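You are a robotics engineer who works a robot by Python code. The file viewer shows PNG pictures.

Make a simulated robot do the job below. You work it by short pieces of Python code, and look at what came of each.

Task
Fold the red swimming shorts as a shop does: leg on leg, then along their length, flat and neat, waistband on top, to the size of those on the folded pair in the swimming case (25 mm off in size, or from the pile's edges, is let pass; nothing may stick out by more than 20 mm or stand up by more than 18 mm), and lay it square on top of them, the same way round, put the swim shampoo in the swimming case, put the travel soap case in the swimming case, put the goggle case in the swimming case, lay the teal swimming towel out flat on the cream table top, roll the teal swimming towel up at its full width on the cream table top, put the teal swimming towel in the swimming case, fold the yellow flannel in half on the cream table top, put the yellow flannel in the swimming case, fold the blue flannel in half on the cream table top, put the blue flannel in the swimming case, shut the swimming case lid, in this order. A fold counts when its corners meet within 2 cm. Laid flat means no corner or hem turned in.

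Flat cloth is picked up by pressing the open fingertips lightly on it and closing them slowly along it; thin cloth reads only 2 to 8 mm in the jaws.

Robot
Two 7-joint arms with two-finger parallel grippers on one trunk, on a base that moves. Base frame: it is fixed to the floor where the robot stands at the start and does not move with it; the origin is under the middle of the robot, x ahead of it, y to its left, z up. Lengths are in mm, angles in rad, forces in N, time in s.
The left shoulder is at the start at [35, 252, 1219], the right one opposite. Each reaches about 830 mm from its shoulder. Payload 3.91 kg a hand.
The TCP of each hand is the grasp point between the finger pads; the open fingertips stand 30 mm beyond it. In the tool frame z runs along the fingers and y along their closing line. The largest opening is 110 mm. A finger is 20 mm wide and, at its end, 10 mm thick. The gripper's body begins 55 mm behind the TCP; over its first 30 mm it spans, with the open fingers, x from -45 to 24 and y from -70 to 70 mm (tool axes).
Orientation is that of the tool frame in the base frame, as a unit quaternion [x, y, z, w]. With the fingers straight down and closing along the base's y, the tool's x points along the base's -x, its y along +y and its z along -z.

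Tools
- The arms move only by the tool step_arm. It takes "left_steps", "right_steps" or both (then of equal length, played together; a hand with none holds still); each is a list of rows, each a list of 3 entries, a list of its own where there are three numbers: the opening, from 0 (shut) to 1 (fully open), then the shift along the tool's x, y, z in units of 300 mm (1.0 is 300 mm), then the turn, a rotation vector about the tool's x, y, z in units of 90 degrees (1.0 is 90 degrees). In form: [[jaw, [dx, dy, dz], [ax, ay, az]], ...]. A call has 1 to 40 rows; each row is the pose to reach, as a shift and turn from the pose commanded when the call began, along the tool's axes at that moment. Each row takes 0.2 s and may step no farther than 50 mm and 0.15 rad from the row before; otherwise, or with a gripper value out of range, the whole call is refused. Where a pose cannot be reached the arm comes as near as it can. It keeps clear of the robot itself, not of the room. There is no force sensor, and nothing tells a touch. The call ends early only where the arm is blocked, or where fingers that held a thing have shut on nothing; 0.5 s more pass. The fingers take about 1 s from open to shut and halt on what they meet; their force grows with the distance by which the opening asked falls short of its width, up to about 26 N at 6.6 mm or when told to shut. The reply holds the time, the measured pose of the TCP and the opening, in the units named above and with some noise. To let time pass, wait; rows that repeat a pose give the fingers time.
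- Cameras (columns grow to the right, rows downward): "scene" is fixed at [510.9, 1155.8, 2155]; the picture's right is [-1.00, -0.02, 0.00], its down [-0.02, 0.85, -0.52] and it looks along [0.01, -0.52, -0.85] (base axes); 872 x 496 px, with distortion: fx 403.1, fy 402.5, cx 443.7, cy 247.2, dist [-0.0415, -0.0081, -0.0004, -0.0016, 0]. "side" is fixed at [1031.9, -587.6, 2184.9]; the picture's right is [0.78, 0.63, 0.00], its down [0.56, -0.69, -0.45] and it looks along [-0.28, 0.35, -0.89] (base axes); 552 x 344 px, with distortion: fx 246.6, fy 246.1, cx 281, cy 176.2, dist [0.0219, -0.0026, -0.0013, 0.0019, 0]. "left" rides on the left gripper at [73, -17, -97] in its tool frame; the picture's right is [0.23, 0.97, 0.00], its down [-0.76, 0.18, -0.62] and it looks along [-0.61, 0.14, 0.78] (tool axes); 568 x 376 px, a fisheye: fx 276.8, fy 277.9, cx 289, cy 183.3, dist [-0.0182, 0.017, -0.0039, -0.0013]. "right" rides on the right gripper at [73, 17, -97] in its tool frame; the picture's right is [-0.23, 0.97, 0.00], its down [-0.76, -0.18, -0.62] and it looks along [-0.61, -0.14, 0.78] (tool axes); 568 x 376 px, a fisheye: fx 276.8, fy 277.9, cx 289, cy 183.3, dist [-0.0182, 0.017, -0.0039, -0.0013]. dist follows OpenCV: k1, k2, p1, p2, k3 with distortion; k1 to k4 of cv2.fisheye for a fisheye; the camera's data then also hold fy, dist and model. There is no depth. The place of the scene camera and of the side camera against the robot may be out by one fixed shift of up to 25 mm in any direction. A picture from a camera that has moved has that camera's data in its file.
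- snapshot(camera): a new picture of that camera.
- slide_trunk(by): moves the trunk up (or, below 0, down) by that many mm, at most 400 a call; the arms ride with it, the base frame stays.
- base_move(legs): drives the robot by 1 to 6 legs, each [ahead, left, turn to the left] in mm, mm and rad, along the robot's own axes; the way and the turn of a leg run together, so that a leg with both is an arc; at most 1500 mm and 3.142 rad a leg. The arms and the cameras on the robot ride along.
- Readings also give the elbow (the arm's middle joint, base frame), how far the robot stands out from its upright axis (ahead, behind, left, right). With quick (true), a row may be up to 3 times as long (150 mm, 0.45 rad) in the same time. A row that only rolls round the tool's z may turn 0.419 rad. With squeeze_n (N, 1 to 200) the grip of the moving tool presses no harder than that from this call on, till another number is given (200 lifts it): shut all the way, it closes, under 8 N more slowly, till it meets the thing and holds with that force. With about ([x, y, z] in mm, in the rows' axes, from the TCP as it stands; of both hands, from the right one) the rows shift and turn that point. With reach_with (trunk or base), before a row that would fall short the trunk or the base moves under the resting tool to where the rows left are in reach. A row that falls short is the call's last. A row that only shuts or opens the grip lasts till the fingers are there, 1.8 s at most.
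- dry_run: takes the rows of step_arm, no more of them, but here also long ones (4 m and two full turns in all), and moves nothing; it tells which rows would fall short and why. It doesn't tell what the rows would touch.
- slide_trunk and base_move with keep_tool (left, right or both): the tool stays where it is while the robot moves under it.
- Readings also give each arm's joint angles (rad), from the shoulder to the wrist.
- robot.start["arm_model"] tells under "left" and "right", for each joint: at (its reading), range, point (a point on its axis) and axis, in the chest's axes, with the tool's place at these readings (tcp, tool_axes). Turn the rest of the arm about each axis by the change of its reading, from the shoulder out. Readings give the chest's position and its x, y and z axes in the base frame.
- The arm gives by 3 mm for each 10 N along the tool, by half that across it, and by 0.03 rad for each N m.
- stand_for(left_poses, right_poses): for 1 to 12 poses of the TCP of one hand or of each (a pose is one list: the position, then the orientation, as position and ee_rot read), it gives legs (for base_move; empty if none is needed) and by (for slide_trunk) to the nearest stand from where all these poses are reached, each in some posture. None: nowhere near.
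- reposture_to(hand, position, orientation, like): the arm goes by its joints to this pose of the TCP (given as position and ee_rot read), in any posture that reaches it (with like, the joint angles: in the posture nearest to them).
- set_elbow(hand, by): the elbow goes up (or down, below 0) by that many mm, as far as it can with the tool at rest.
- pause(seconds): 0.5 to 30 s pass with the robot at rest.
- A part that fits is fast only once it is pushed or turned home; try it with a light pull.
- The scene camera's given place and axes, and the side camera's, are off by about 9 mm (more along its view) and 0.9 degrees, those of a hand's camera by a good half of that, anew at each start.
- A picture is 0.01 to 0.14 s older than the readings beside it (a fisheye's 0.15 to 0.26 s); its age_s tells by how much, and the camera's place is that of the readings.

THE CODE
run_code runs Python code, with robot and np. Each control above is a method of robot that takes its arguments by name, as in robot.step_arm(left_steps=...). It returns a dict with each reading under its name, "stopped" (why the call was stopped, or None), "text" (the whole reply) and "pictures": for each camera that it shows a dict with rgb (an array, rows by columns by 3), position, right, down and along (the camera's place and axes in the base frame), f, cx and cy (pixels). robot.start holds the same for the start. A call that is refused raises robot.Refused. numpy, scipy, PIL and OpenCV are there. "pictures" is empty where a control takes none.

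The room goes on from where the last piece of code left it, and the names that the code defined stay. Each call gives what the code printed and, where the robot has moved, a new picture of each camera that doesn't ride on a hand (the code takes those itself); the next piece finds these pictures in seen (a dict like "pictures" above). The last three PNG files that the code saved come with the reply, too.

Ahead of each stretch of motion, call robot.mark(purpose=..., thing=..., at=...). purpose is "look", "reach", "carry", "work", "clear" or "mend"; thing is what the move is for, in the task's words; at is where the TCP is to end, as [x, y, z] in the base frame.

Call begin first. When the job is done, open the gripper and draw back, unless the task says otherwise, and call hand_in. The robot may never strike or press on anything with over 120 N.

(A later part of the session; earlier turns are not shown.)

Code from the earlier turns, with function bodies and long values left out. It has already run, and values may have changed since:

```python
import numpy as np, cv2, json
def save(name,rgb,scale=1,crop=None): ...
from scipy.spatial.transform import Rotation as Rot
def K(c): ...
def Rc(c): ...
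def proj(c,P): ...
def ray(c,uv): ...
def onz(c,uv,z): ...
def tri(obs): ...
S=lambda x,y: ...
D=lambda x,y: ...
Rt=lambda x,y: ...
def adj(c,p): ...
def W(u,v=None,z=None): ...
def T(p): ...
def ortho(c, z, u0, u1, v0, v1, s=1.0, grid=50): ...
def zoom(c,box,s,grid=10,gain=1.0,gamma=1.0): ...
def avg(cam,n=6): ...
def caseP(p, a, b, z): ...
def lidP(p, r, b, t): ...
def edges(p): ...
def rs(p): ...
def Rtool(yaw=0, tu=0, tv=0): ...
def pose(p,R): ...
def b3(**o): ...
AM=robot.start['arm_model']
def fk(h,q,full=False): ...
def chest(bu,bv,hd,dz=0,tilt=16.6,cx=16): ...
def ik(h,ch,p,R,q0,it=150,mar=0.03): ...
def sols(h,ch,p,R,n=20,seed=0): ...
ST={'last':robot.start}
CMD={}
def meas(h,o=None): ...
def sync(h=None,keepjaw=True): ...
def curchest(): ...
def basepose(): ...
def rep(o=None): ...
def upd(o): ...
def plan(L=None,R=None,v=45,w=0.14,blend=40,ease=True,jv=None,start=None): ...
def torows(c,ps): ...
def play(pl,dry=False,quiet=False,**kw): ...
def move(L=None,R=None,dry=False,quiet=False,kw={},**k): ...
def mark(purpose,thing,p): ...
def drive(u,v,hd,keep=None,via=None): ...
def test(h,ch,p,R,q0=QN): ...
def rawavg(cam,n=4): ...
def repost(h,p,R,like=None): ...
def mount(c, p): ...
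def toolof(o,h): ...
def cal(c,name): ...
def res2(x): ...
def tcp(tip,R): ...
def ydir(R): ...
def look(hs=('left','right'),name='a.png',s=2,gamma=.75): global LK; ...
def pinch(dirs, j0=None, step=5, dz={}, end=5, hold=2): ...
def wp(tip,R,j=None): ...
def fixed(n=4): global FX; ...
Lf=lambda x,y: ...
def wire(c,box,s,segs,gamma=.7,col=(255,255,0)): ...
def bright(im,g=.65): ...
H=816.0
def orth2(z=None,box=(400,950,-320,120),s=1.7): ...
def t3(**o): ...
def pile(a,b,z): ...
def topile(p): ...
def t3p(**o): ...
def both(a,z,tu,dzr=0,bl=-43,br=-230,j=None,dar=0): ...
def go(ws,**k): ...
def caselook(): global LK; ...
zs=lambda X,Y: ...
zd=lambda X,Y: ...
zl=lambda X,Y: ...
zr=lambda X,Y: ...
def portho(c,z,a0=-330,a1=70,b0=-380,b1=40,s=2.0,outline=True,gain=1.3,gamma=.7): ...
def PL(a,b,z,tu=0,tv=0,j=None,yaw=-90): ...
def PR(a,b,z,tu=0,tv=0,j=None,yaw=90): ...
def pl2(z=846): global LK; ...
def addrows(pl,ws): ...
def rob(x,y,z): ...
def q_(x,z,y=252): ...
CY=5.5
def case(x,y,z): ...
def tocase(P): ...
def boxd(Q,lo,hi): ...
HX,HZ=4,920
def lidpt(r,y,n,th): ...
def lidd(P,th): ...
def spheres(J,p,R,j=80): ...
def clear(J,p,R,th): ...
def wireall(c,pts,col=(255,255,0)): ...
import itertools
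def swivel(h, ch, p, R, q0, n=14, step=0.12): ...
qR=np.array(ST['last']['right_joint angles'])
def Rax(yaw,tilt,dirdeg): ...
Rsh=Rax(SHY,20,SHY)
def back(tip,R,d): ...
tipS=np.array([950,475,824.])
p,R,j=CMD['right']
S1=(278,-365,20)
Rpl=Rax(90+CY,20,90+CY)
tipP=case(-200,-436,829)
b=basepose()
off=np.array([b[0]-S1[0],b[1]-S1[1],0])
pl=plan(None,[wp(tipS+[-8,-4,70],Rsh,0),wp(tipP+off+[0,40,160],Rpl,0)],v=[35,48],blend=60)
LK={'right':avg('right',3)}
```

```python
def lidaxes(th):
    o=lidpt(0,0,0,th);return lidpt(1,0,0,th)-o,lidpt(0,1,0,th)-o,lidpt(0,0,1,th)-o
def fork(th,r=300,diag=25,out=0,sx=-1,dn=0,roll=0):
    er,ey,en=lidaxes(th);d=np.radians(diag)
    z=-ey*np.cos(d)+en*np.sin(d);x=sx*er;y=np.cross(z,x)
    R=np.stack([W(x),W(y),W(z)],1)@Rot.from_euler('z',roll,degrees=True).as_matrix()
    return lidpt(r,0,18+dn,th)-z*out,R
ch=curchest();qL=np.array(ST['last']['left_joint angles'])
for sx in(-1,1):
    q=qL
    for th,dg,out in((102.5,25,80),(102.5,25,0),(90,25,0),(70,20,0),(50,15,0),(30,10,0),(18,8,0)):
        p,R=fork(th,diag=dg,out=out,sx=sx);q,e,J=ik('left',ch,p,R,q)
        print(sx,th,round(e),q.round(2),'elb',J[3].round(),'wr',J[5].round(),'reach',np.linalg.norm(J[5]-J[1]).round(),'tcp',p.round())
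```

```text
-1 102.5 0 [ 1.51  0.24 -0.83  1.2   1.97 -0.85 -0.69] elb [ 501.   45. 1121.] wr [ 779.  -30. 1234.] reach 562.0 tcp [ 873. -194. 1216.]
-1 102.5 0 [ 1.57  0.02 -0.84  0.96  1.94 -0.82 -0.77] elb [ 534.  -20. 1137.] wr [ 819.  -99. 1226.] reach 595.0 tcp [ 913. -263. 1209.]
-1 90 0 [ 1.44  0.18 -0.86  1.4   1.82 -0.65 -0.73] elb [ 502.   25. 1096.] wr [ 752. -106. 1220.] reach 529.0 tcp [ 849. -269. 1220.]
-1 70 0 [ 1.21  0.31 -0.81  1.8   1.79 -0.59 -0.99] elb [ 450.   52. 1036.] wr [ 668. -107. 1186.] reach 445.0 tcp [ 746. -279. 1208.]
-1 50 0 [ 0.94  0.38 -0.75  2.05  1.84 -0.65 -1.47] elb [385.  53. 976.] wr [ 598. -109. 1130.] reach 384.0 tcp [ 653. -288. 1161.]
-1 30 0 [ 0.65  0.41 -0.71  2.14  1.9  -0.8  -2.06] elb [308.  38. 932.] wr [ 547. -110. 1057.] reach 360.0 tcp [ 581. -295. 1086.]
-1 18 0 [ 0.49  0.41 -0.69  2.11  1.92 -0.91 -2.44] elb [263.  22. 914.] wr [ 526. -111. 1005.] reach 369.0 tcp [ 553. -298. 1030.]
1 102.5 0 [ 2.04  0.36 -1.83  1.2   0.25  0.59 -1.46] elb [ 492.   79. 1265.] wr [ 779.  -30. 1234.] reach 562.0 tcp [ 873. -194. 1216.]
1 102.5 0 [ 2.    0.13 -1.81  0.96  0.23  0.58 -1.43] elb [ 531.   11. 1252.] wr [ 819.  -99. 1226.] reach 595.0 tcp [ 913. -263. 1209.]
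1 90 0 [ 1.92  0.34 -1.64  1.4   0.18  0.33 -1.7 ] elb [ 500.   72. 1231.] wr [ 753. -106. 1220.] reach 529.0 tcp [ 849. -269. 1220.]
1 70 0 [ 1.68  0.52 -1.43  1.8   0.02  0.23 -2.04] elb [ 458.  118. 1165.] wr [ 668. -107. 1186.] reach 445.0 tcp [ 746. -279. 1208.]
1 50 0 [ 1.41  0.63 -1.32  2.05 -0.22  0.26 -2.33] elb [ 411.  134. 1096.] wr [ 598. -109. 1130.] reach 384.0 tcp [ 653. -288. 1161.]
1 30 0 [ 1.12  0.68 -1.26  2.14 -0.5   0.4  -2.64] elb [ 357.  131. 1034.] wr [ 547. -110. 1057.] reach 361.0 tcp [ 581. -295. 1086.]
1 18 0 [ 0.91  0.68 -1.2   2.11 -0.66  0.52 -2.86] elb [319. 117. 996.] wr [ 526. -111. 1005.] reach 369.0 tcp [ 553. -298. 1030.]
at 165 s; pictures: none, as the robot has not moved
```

```python
qR=np.array(ST['last']['right_joint angles']);q=qR
for tip,R in [(tipP,Rpl),(tipP+[-10,-20,150],Rax(95,10,95)),([450,-890,1010],Rtool(95,0,0)),([500,-830,1135],Rtool(95,10,0)),([680,-720,1110],Rtool(92,15,0)),([880,-610,1040],Rtool(90,15,0)),([985,-567,930],Rtool(90,12,0)),([1008,-567,824],Rtool(90,12,0))]:
    p=tcp(tip,R);q,e,J=ik('right',ch,p,R,q)
    S=np.vstack([spheres(J,p,R),np.r_[tip,15]]);Q=tocase(S[:,:3]);rad=np.hypot(Q[:,0]-HX,Q[:,2]-HZ)-S[:,3]
    print(np.round(tip),round(e),q.round(2),'elb',J[3].round(),'reach',np.linalg.norm(J[5]-J[1]).round(),'lid18',round((lidd(S[:,:3],18)-S[:,3]).min()),'sweep',round(rad.min()-376))
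p=tcp([1008,-567,824],Rtool(90,12,0))
for q,J in swivel('right',ch,p,Rtool(90,12,0),q,step=.25,n=6)[::2]: print('    ',J[3].round(),q.round(1),[round(clear(J,p,R,th)['lid']) for th in(14,18,22)])
```

```text
[ 670. -725.  829.] 0 [ 1.58  1.8  -1.95  2.    1.75 -0.82 -1.32] elb [ 459. -917. 1220.] reach 396.0 lid18 -61 sweep -245
[ 660. -745.  979.] 0 [ 1.66  2.02 -1.51  2.24  1.72 -1.34 -1.11] elb [ 392. -922. 1242.] reach 332.0 lid18 -4 sweep -171
[ 450 -890 1010] 111 [ 0.7   2.54 -1.72  2.37  2.35 -0.51 -2.31] elb [ 365. -826. 1450.] reach 298.0 lid18 38 sweep 33
[ 500 -830 1135] 16 [ 2.1   2.54 -1.02  2.42  1.94 -1.98 -1.42] elb [ 224. -873. 1171.] reach 284.0 lid18 61 sweep 48
[ 680 -720 1110] 0 [ 1.84  1.95 -1.13  2.41  1.7  -1.66 -0.79] elb [ 408. -922. 1232.] reach 285.0 lid18 68 sweep -120
[ 880 -610 1040] 0 [ 1.69  1.26 -1.25  1.86  1.35 -1.57 -0.65] elb [ 619. -836. 1203.] reach 431.0 lid18 66 sweep -270
[ 985 -567  930] 0 [ 1.59  0.9  -1.33  1.27  1.27 -1.38 -0.85] elb [ 685. -742. 1161.] reach 550.0 lid18 52 sweep -287
[1008 -567  824] 0 [ 1.45  0.74 -1.36  0.96  1.25 -1.16 -0.98] elb [ 693. -698. 1116.] reach 596.0 lid18 37 sweep -324
     [ 663. -641. 1026.] [ 1.1  0.5 -0.3  1.   0.5 -1.5 -1.3] [-40, -55, -71]
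     [ 672. -672. 1051.] [ 1.2  0.6 -0.6  1.   0.7 -1.4 -1.1] [-13, -29, -45]
     [ 683. -690. 1083.] [ 1.3  0.7 -1.   1.   1.  -1.3 -1. ] [19, 4, -12]
     [ 693. -698. 1116.] [ 1.5  0.7 -1.4  1.   1.2 -1.2 -1. ] [40, 37, 17]
     [ 704. -694. 1149.] [ 1.6  0.7 -1.7  1.   1.5 -1.  -1. ] [40, 37, 34]
     [ 713. -682. 1180.] [ 1.8  0.7 -2.1  1.   1.7 -0.9 -1. ] [40, 37, 34]
     [ 720. -660. 1207.] [ 1.9  0.6 -2.4  1.   2.  -0.8 -1. ] [40, 37, 34]
at 165 s; pictures: none, as the robot has not moved
```

```python
qa=ik('right',ch,tcp(tipP+[-10,-10,150],Rax(95,10,95)),Rax(95,10,95),qR)[0]
qb=ik('right',ch,tcp([880,-610,1060],Rtool(90,20,0)),Rtool(90,20,0),qa)[0]
rg=np.array(AM['right']['range']);out=[]
for u,v,z,tu,tv in itertools.product((520,600,680,760),(-800,-680,-560,-460),(1180,1260,1320),(30,45,60,75),(0,25)):
    if np.hypot(u-868,z-920)<415: continue
    R=Rtool(90,tu,tv);p=tcp([u,v,z],R);q,e,J=ik('right',ch,p,R,qa,50)
    if e>2: continue
    S=np.vstack([spheres(J,p,R),np.r_[u,v,z,35]]);Q=tocase(S[:,:3]);sw=(np.hypot(Q[:,0]-HX,Q[:,2]-HZ)-S[:,3]).min()-378
    m=np.minimum(q-rg[:,0],rg[:,1]-q).min()
    if sw>25 and m>.12: out.append((np.linalg.norm(q-qa)+np.linalg.norm(q-qb),(u,v,z,tu,tv),round(sw),q.round(2),J[3].round(),J[5].round()))
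out.sort(key=lambda x:x[0])
for o in out[:8]: print(o)
```

```text
(np.float64(2.2720984542703406), (680, -800, 1320, 60, 0), 35, array([ 2.  ,  2.26, -0.72,  2.31,  1.73, -1.37, -1.1 ]), array([ 299., -909., 1214.]), array([ 490., -800., 1430.]))
(np.float64(2.3544923161456746), (680, -680, 1320, 45, 25), 30, array([ 1.91,  2.  , -0.59,  2.27,  2.04, -1.45, -0.76]), array([ 383., -922., 1237.]), array([ 530., -764., 1457.]))
(np.float64(2.3712934477179464), (680, -800, 1320, 45, 0), 35, array([ 1.81,  2.11, -0.53,  2.15,  1.81, -1.65, -1.08]), array([ 347., -918., 1252.]), array([ 525., -800., 1476.]))
(np.float64(2.4520107155788016), (680, -800, 1320, 45, 25), 35, array([ 1.93,  2.18, -0.75,  1.97,  2.13, -1.49, -1.21]), array([ 326., -916., 1227.]), array([ 530., -884., 1457.]))
(np.float64(2.4923564869460892), (680, -800, 1320, 60, 25), 35, array([ 2.1 ,  2.31, -0.9 ,  2.13,  2.08, -1.23, -1.27]), array([ 288., -904., 1187.]), array([ 496., -877., 1413.]))
(np.float64(2.5780654064995367), (680, -680, 1320, 30, 25), 30, array([ 1.81,  1.78, -0.46,  2.09,  2.1 , -1.76, -0.67]), array([ 455., -916., 1247.]), array([ 574., -769., 1491.]))
(np.float64(2.6482821531196974), (680, -800, 1320, 30, 25), 35, array([ 1.76,  2.03, -0.59,  1.8 ,  2.16, -1.76, -1.14]), array([ 376., -920., 1256.]), array([ 574., -889., 1491.]))
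(np.float64(2.6596475668672346), (600, -800, 1260, 30, 0), 28, array([ 1.82,  2.33, -0.61,  2.26,  2.03, -1.75, -1.14]), array([ 277., -900., 1251.]), array([ 490., -800., 1451.]))
at 165 s; pictures: none, as the robot has not moved
```

```python
pl=plan(None,[wp(tipP+[0,0,45],Rpl,0),wp(tipP+[0,0,.5],Rpl,0)],v=[45,18],blend=15)
if 'every row' in play(pl,dry=True)['text']: play(pl)
LK={'right':avg('right',2)};save('a.png',zoom(LK['right'],(0,0,568,376),2,grid=50,gamma=.75))
```

```text
DRY 7 rows: every row is in reach
t 166.9 stopped: None base [ 275.8 -364.1   19.8] chest z 1222.7
  left [ 604.1 -180.1 1039.4] err [-0.3 -0.1 -0.2] rot 0.0 jaw 13.1 q [ 1.82  0.45 -1.49  2.04  1.57 -1.65  0.22] elb [ 479.  100. 1206.]
  right [ 671.4 -734.9  861.6] err [ 0.6 -0.1  3.9] rot 0.4 jaw 49.8 q [ 1.58  1.8  -1.94  2.    1.76 -0.83 -1.33] elb [ 457. -918. 1220.]
at 167 s; pictures: scene, side, a.png
```

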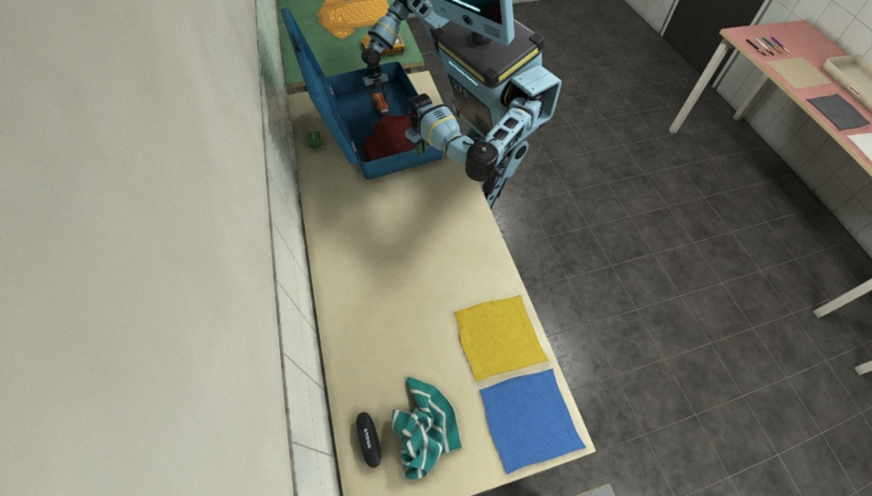

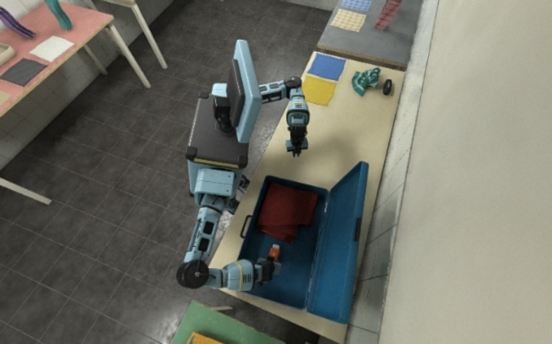

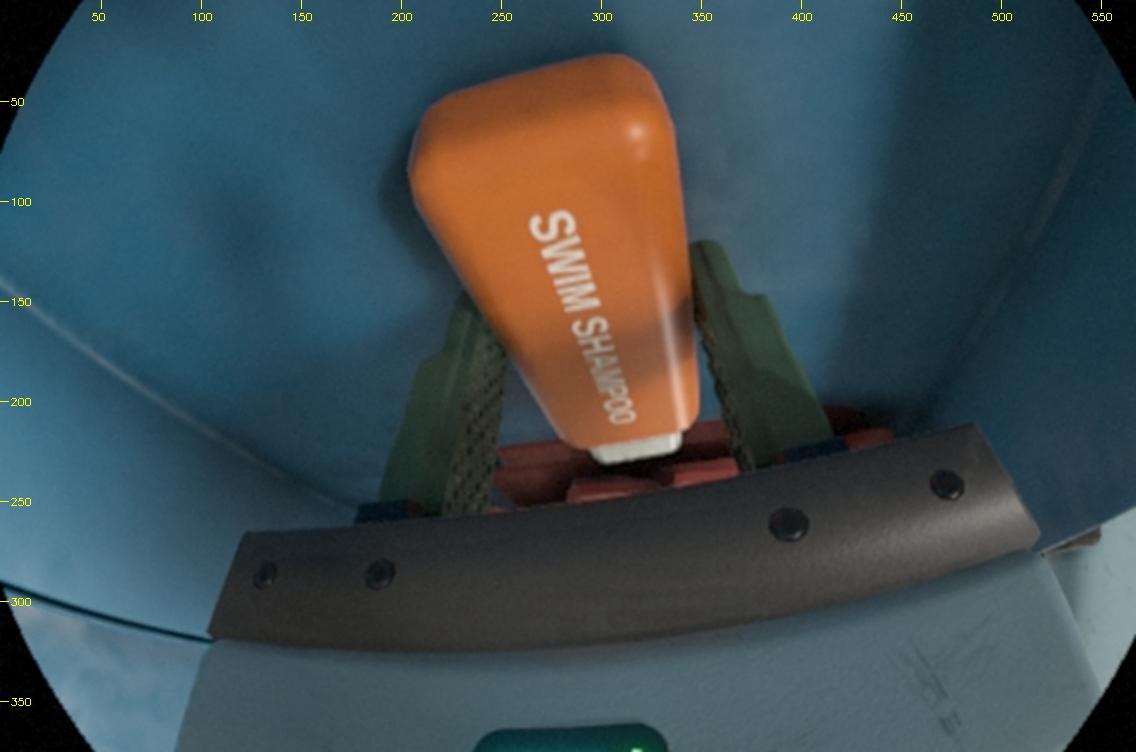

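```python
mark('clear','swim shampoo',tcp(tipP+[-5,-10,110],Rpl))
p,R,j=CMD['right']
play({'right':[(p+[0,0,3],R,58),(p+[0,0,4],R,72),(p+[0,-3,14],R,74)]},quiet=True)
PARK=wp([690,-760,1325],Rtool(90,50,10),74)
pf,Rf=fork(102.5,diag=25,out=85)
mark('reach','swimming case lid',pf)
pL,RL,_=CMD['left']
from scipy.spatial.transform import Slerp
def mid(R0,R1,f): return Rot.from_rotvec(Rot.from_matrix(R1@R0.T).as_rotvec()*f).as_matrix()@R0
wl=[(pL+(pf-pL)*.3+[0,15,10],mid(RL,Rf,.3),35),(pf,Rf,78)]
wr=[wp(tipP+[0,-15,150],Rax(95,16,90),74),PARK]
pl=plan(wl,wr,v=48,blend=60)
if 'every row' in play(pl,dry=True)['text']: play(pl)
look();fixed(3)
```

```text
DRY 12 rows: every row is in reach
t 170.8 stopped: None base [ 275.8 -364.1   19.8] chest z 1222.9
  left [ 870.9 -189.9 1217.3] err [ 0.  -0.1  0.5] rot 0.2 jaw 78.2 q [ 1.5   0.24 -0.8   1.22  1.95 -0.87 -0.67] elb [ 499.   46. 1119.]
  right [ 667.  -765.3 1344.1] err [-0.1 -0.7  0.2] rot 0.1 jaw 74.2 q [ 1.89  2.08 -0.59  2.2   1.88 -1.52 -0.98] elb [ 354. -921. 1238.]
at 171 s; pictures: scene, side, a.png
```

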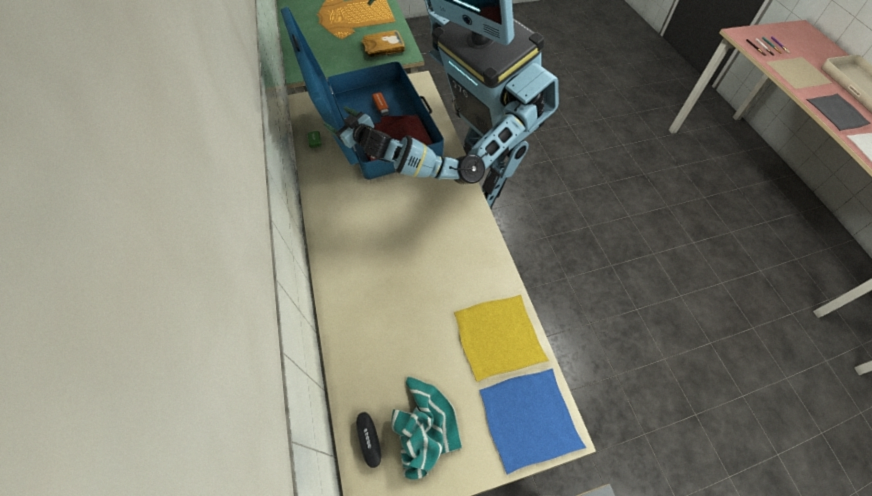

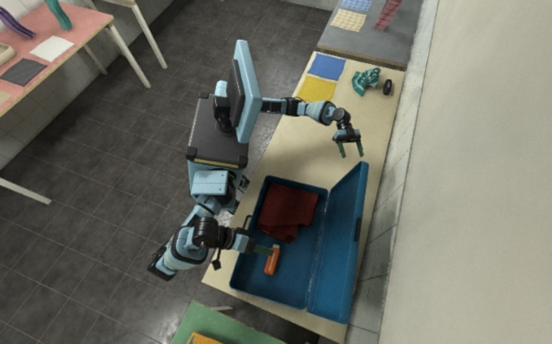

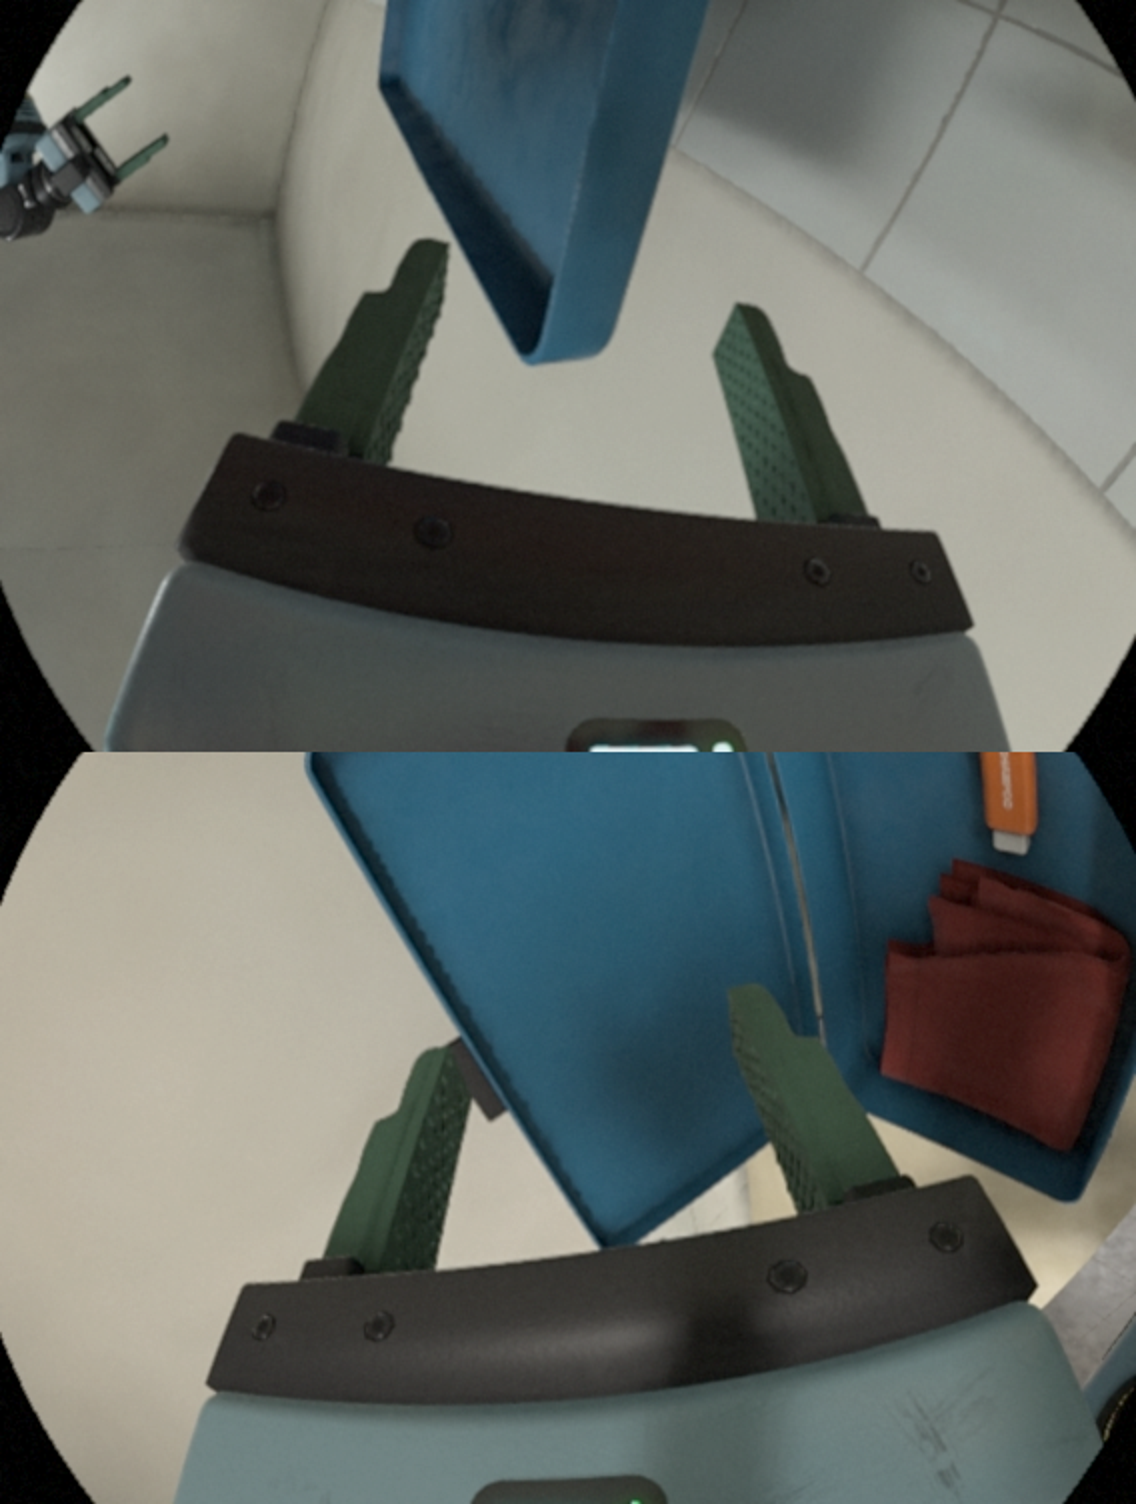

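```python
def drawl(im,c,P,s,col=(255,255,0),box=(0,0)):
    uv=proj(c,W(np.array(P)));pts=((uv-box+.5)*s)
    for p in pts:
        if np.all(np.isfinite(p)) and abs(p).max()<5000: cv2.circle(im,(int(p[0]),int(p[1])),1,col,-1)
def lidwire(th,R_=366,n1=36):
    P=[]
    for n in(0,n1):
        P+=[lidpt(r,y,n,th) for y in(0,-615) for r in np.arange(0,R_+1,6)]+[lidpt(r,y,n,th) for r in(0,R_) for y in np.arange(-615,1,8)]
    return P
ims=[]
for h in('left','right'):
    im=zoom(LK[h],(100,0,568,260),3,grid=0,gamma=.7);drawl(im,LK[h],lidwire(102.5),3,box=(100,0));ims.append(im)
save('a.png',np.vstack(ims))
im=zoom(FX['side'],(290,110,390,330),5,grid=0,gamma=.7);drawl(im,FX['side'],lidwire(102.5),5,box=(290,110));save('b.png',im)
```

```text
at 171 s; pictures: a.png, b.png
```

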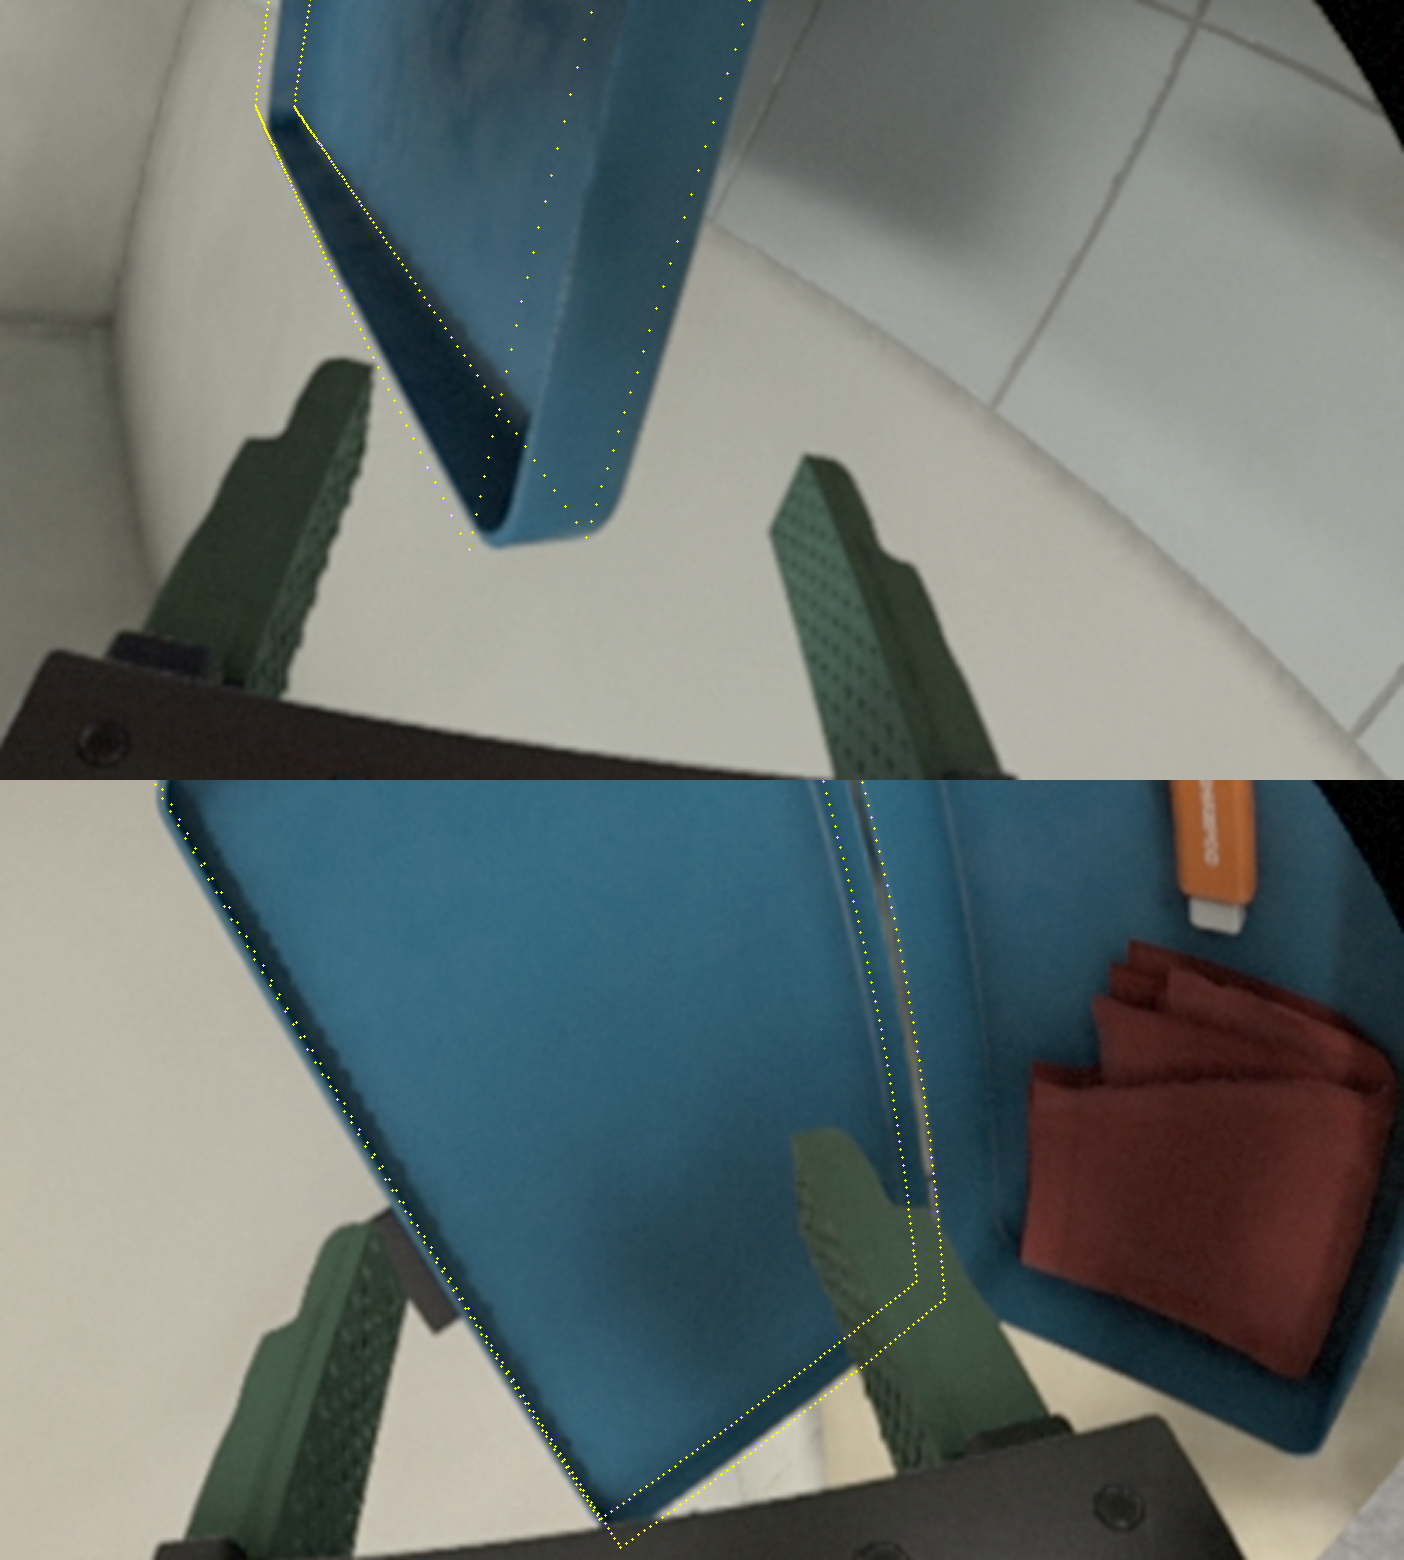

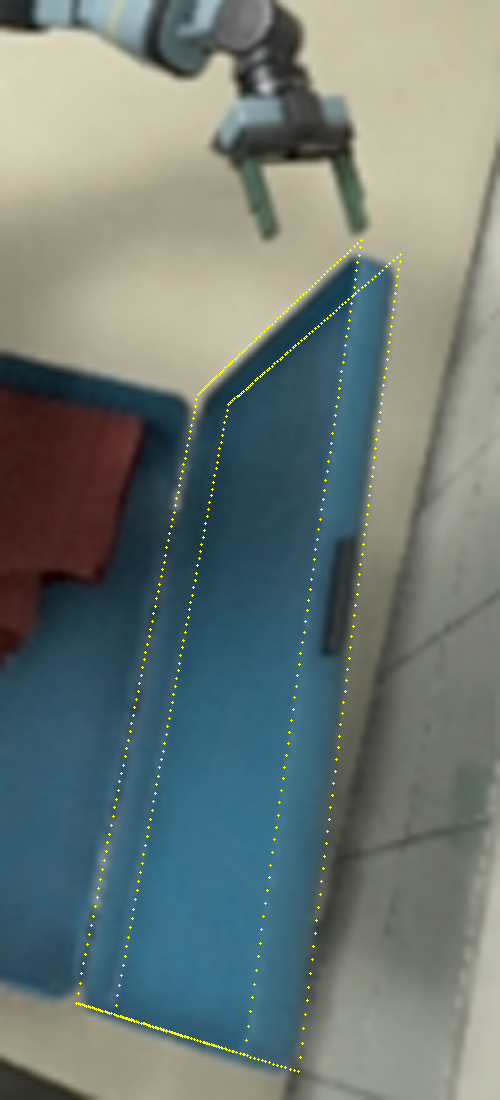

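```python
def dg(th): return np.interp(th,[0,18,50,90,103],[5,8,15,25,25])
def FK(th,j=60,out=-8,dn=2,r=300): return (*fork(th,r=r,diag=dg(th),out=out,dn=dn),j)
mark('work','swimming case lid',FK(18)[0])
pl=plan([FK(102.5,76,out=10),FK(102.5,62)]+[FK(t) for t in(98,93,87,81,75)],None,v=[38,18,14,20,26,28,28],blend=8)
if 'every row' in play(pl,dry=True)['text']: play(pl)
look(('left',));fixed(3)
im=zoom(FX['side'],(230,110,390,340),4,grid=0,gamma=.7);drawl(im,FX['side'],lidwire(75)+[case(x,y,920) for x in(0,-366) for y in np.arange(-615,1,8)],4,box=(230,110));save('b.png',im)
```

```text
DRY 11 rows: every row is in reach
t 173.8 stopped: None base [ 275.8 -364.1   19.8] chest z 1222.2
  left [ 776.1 -284.6 1216.1] err [-0.4 -0.8  0.4] rot 0.3 jaw 61.6 q [ 1.29  0.27 -0.84  1.7   1.78 -0.58 -0.9 ] elb [ 469.   44. 1053.]
  right [ 667.1 -765.4 1343.8] err [-0.  -0.8 -0.1] rot 0.1 jaw 74.2 q [ 1.89  2.08 -0.59  2.2   1.88 -1.52 -0.98] elb [ 355. -920. 1238.]
at 174 s; pictures: scene, side, a.png, b.png
```

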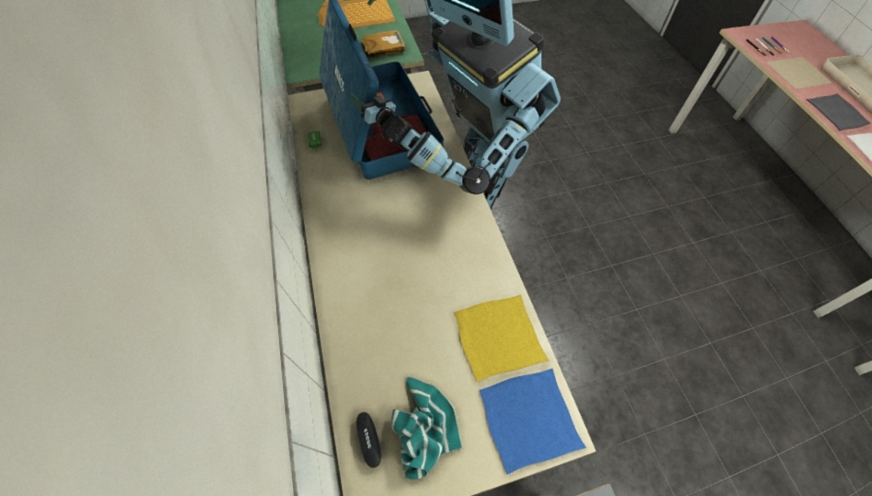

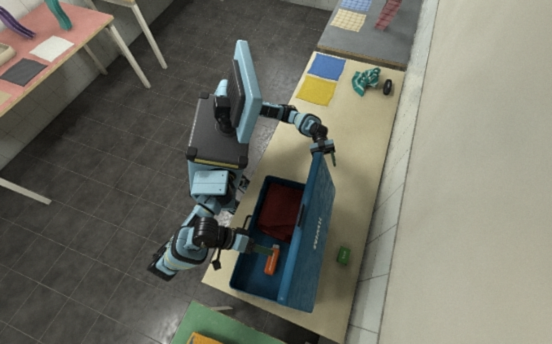

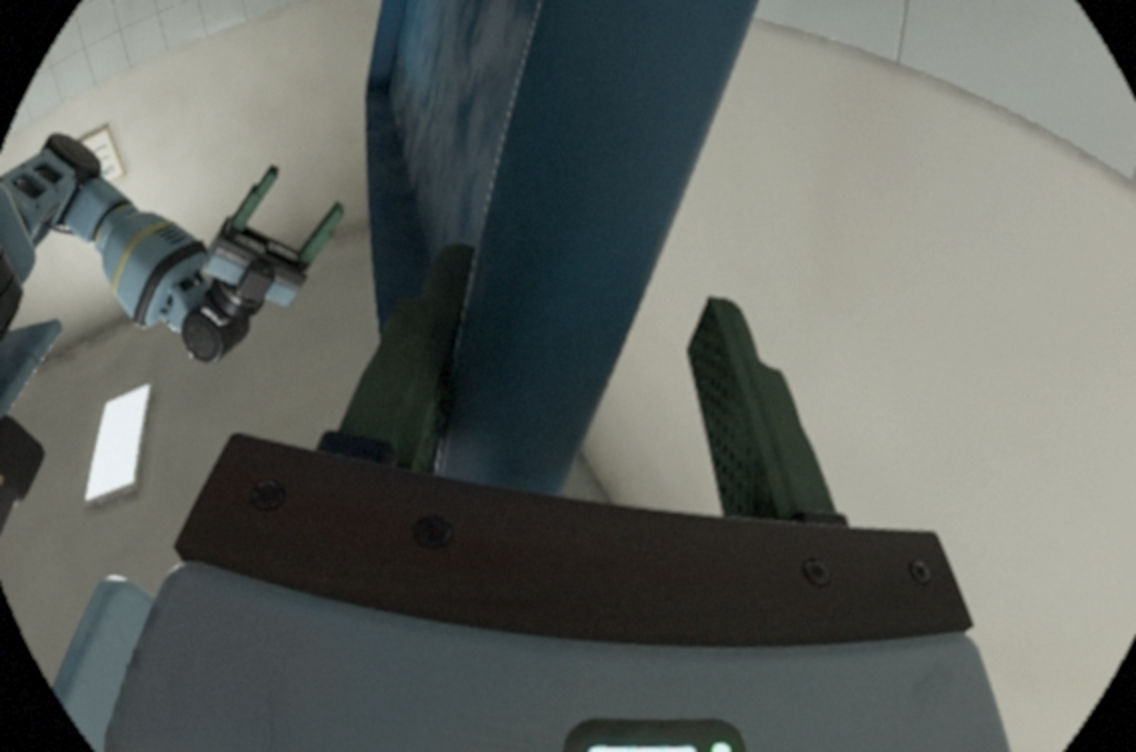

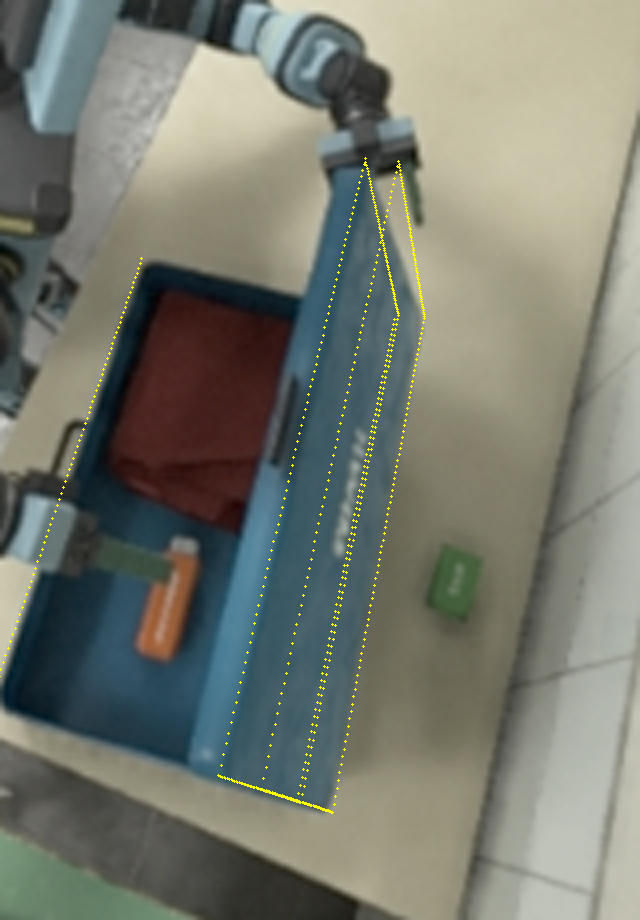

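```python
fixed(8);CC=dict(FX)
save('b.png',np.hstack([ortho(FX['scene'],H+26,940,1080,-650,-480,4,25),ortho(FX['side'],H+26,940,1080,-650,-480,4,25)]))
def merge(a,b,delay=0):
    (ha,ra),=a.items();(hb,rb),=b.items()
    rb=[CMD[hb]]*delay+rb;n=max(len(ra),len(rb))
    return {ha:ra+[ra[-1]]*(n-len(ra)),hb:rb+[rb[-1]]*(n-len(rb))}
def lidang(p):
    Q=tocase(p)[0];return np.degrees(np.arctan2(Q[2]-HZ,-(Q[0]-HX)))-np.degrees(np.arctan2(20,300))-3.5
def chk(pl,h='right'):
    q=np.array(ST['last'][h+'_joint angles']);ch=curchest()
    for i,(p,R,j) in enumerate(pl[h]):
        q,e,J=ik(h,ch,p,R,q,40);th=lidang(pl['left'][i][0]) if 'left' in pl else lidang(CMD['left'][0])
        S=np.vstack([spheres(J,p,R),np.r_[p+30*T(R[:,2]),30]])
        print(i,'th',round(th),'e',round(e),'elb',J[3].round(),'lid',round((lidd(S[:,:3],th)-S[:,3]).min()),end=' | ')
    print()
Rso=Rtool(88,11,0);tipO=np.array([1008,-567,824.])
a=plan([FK(t) for t in(66,57,48,39,30,21)],None,v=38,blend=0)
b=plan(None,[wp([830,-660,1180],Rtool(90,30,5),74),wp([955,-578,1000],Rtool(89,16,0),80),wp(back(tipO,Rso,85),Rso,82)],v=48,blend=70)
pl=merge(a,b,6);chk(pl);play(pl,dry=True)
```

```text
0 th 68 e 0 elb [ 354. -921. 1238.] lid 47 | 1 th 62 e 0 elb [ 354. -921. 1238.] lid 43 | 2 th 55 e 0 elb [ 354. -921. 1238.] lid 49 | 3 th 48 e 0 elb [ 354. -921. 1238.] lid 79 | 4 th 41 e 0 elb [ 354. -921. 1238.] lid 118 | 5 th 34 e 0 elb [ 354. -921. 1238.] lid 123 | 6 th 28 e 0 elb [ 365. -921. 1245.] lid 120 | 7 th 21 e 0 elb [ 395. -921. 1256.] lid 126 | 8 th 18 e 0 elb [ 434. -918. 1259.] lid 133 | 9 th 18 e 0 elb [ 482. -910. 1251.] lid 132 | 10 th 18 e 0 elb [ 529. -895. 1232.] lid 108 | 11 th 18 e 0 elb [ 566. -876. 1211.] lid 87 | 12 th 18 e 0 elb [ 593. -857. 1192.] lid 72 | 13 th 18 e 0 elb [ 617. -835.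 1175.] lid 64 | 14 th 18 e 0 elb [ 639. -810. 1160.] lid 55 | 15 th 18 e 0 elb [ 657. -783. 1147.] lid 50 | 16 th 18 e 0 elb [ 670. -760. 1134.] lid 46 | 17 th 18 e 0 elb [ 679. -736. 1122.] lid 40 | 18 th 18 e 0 elb [ 684. -723. 1117.] lid 37 | 
DRY 19 rows: every row is in reach
at 174 s; pictures: scene, side, b.png
```

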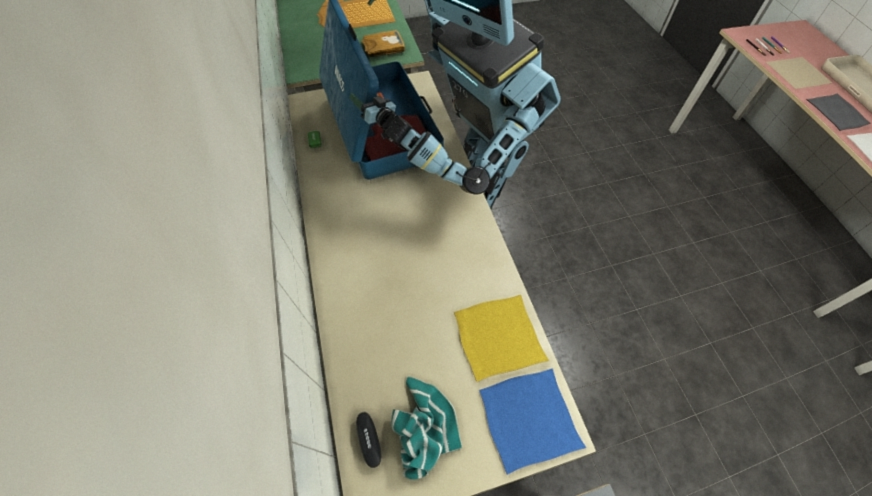

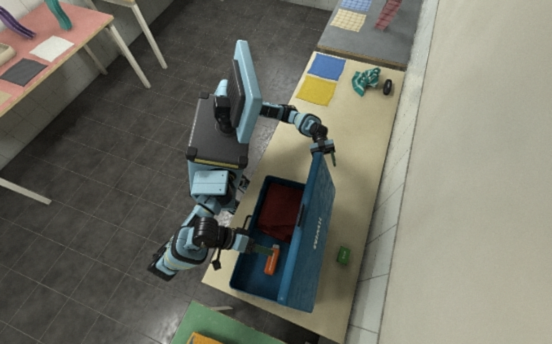

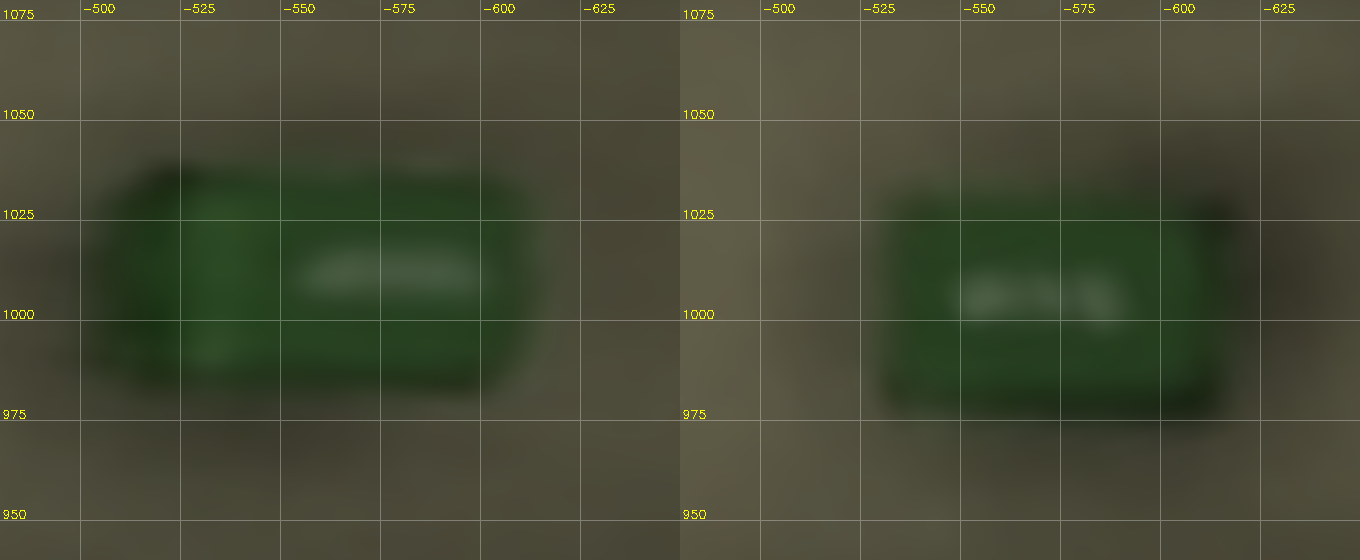

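```python
mark('reach','travel soap case',tcp(tipO,Rso))
play(pl)
look();fixed(3)
save('b.png',ortho(LK['right'],H+29,920,1100,-660,-480,4,25))
im=zoom(FX['side'],(200,110,390,340),4,grid=0,gamma=.7);drawl(im,FX['side'],lidwire(18),4,box=(200,110));save('c.png',im)
print(T(LK['right']['position']))
```

```text
t 178.1 stopped: None base [ 275.8 -364.2   19.8] chest z 1222.2
  left [ 561.  -305.  1046.7] err [ 0.4 -0.  -0.6] rot 0.2 jaw 62.1 q [ 0.56  0.42 -0.74  2.12  1.92 -0.84 -2.34] elb [281.  31. 921.]
  right [ 985.8 -567.9  936.8] err [-0.3 -0.9 -0.1] rot 0.3 jaw 81.0 q [ 1.38  0.81 -1.    1.19  1.07 -1.48 -0.91] elb [ 683. -723. 1115.]
[ 950.   -643.63 1027.18]
at 178 s; pictures: scene, side, a.png, b.png, c.png
```

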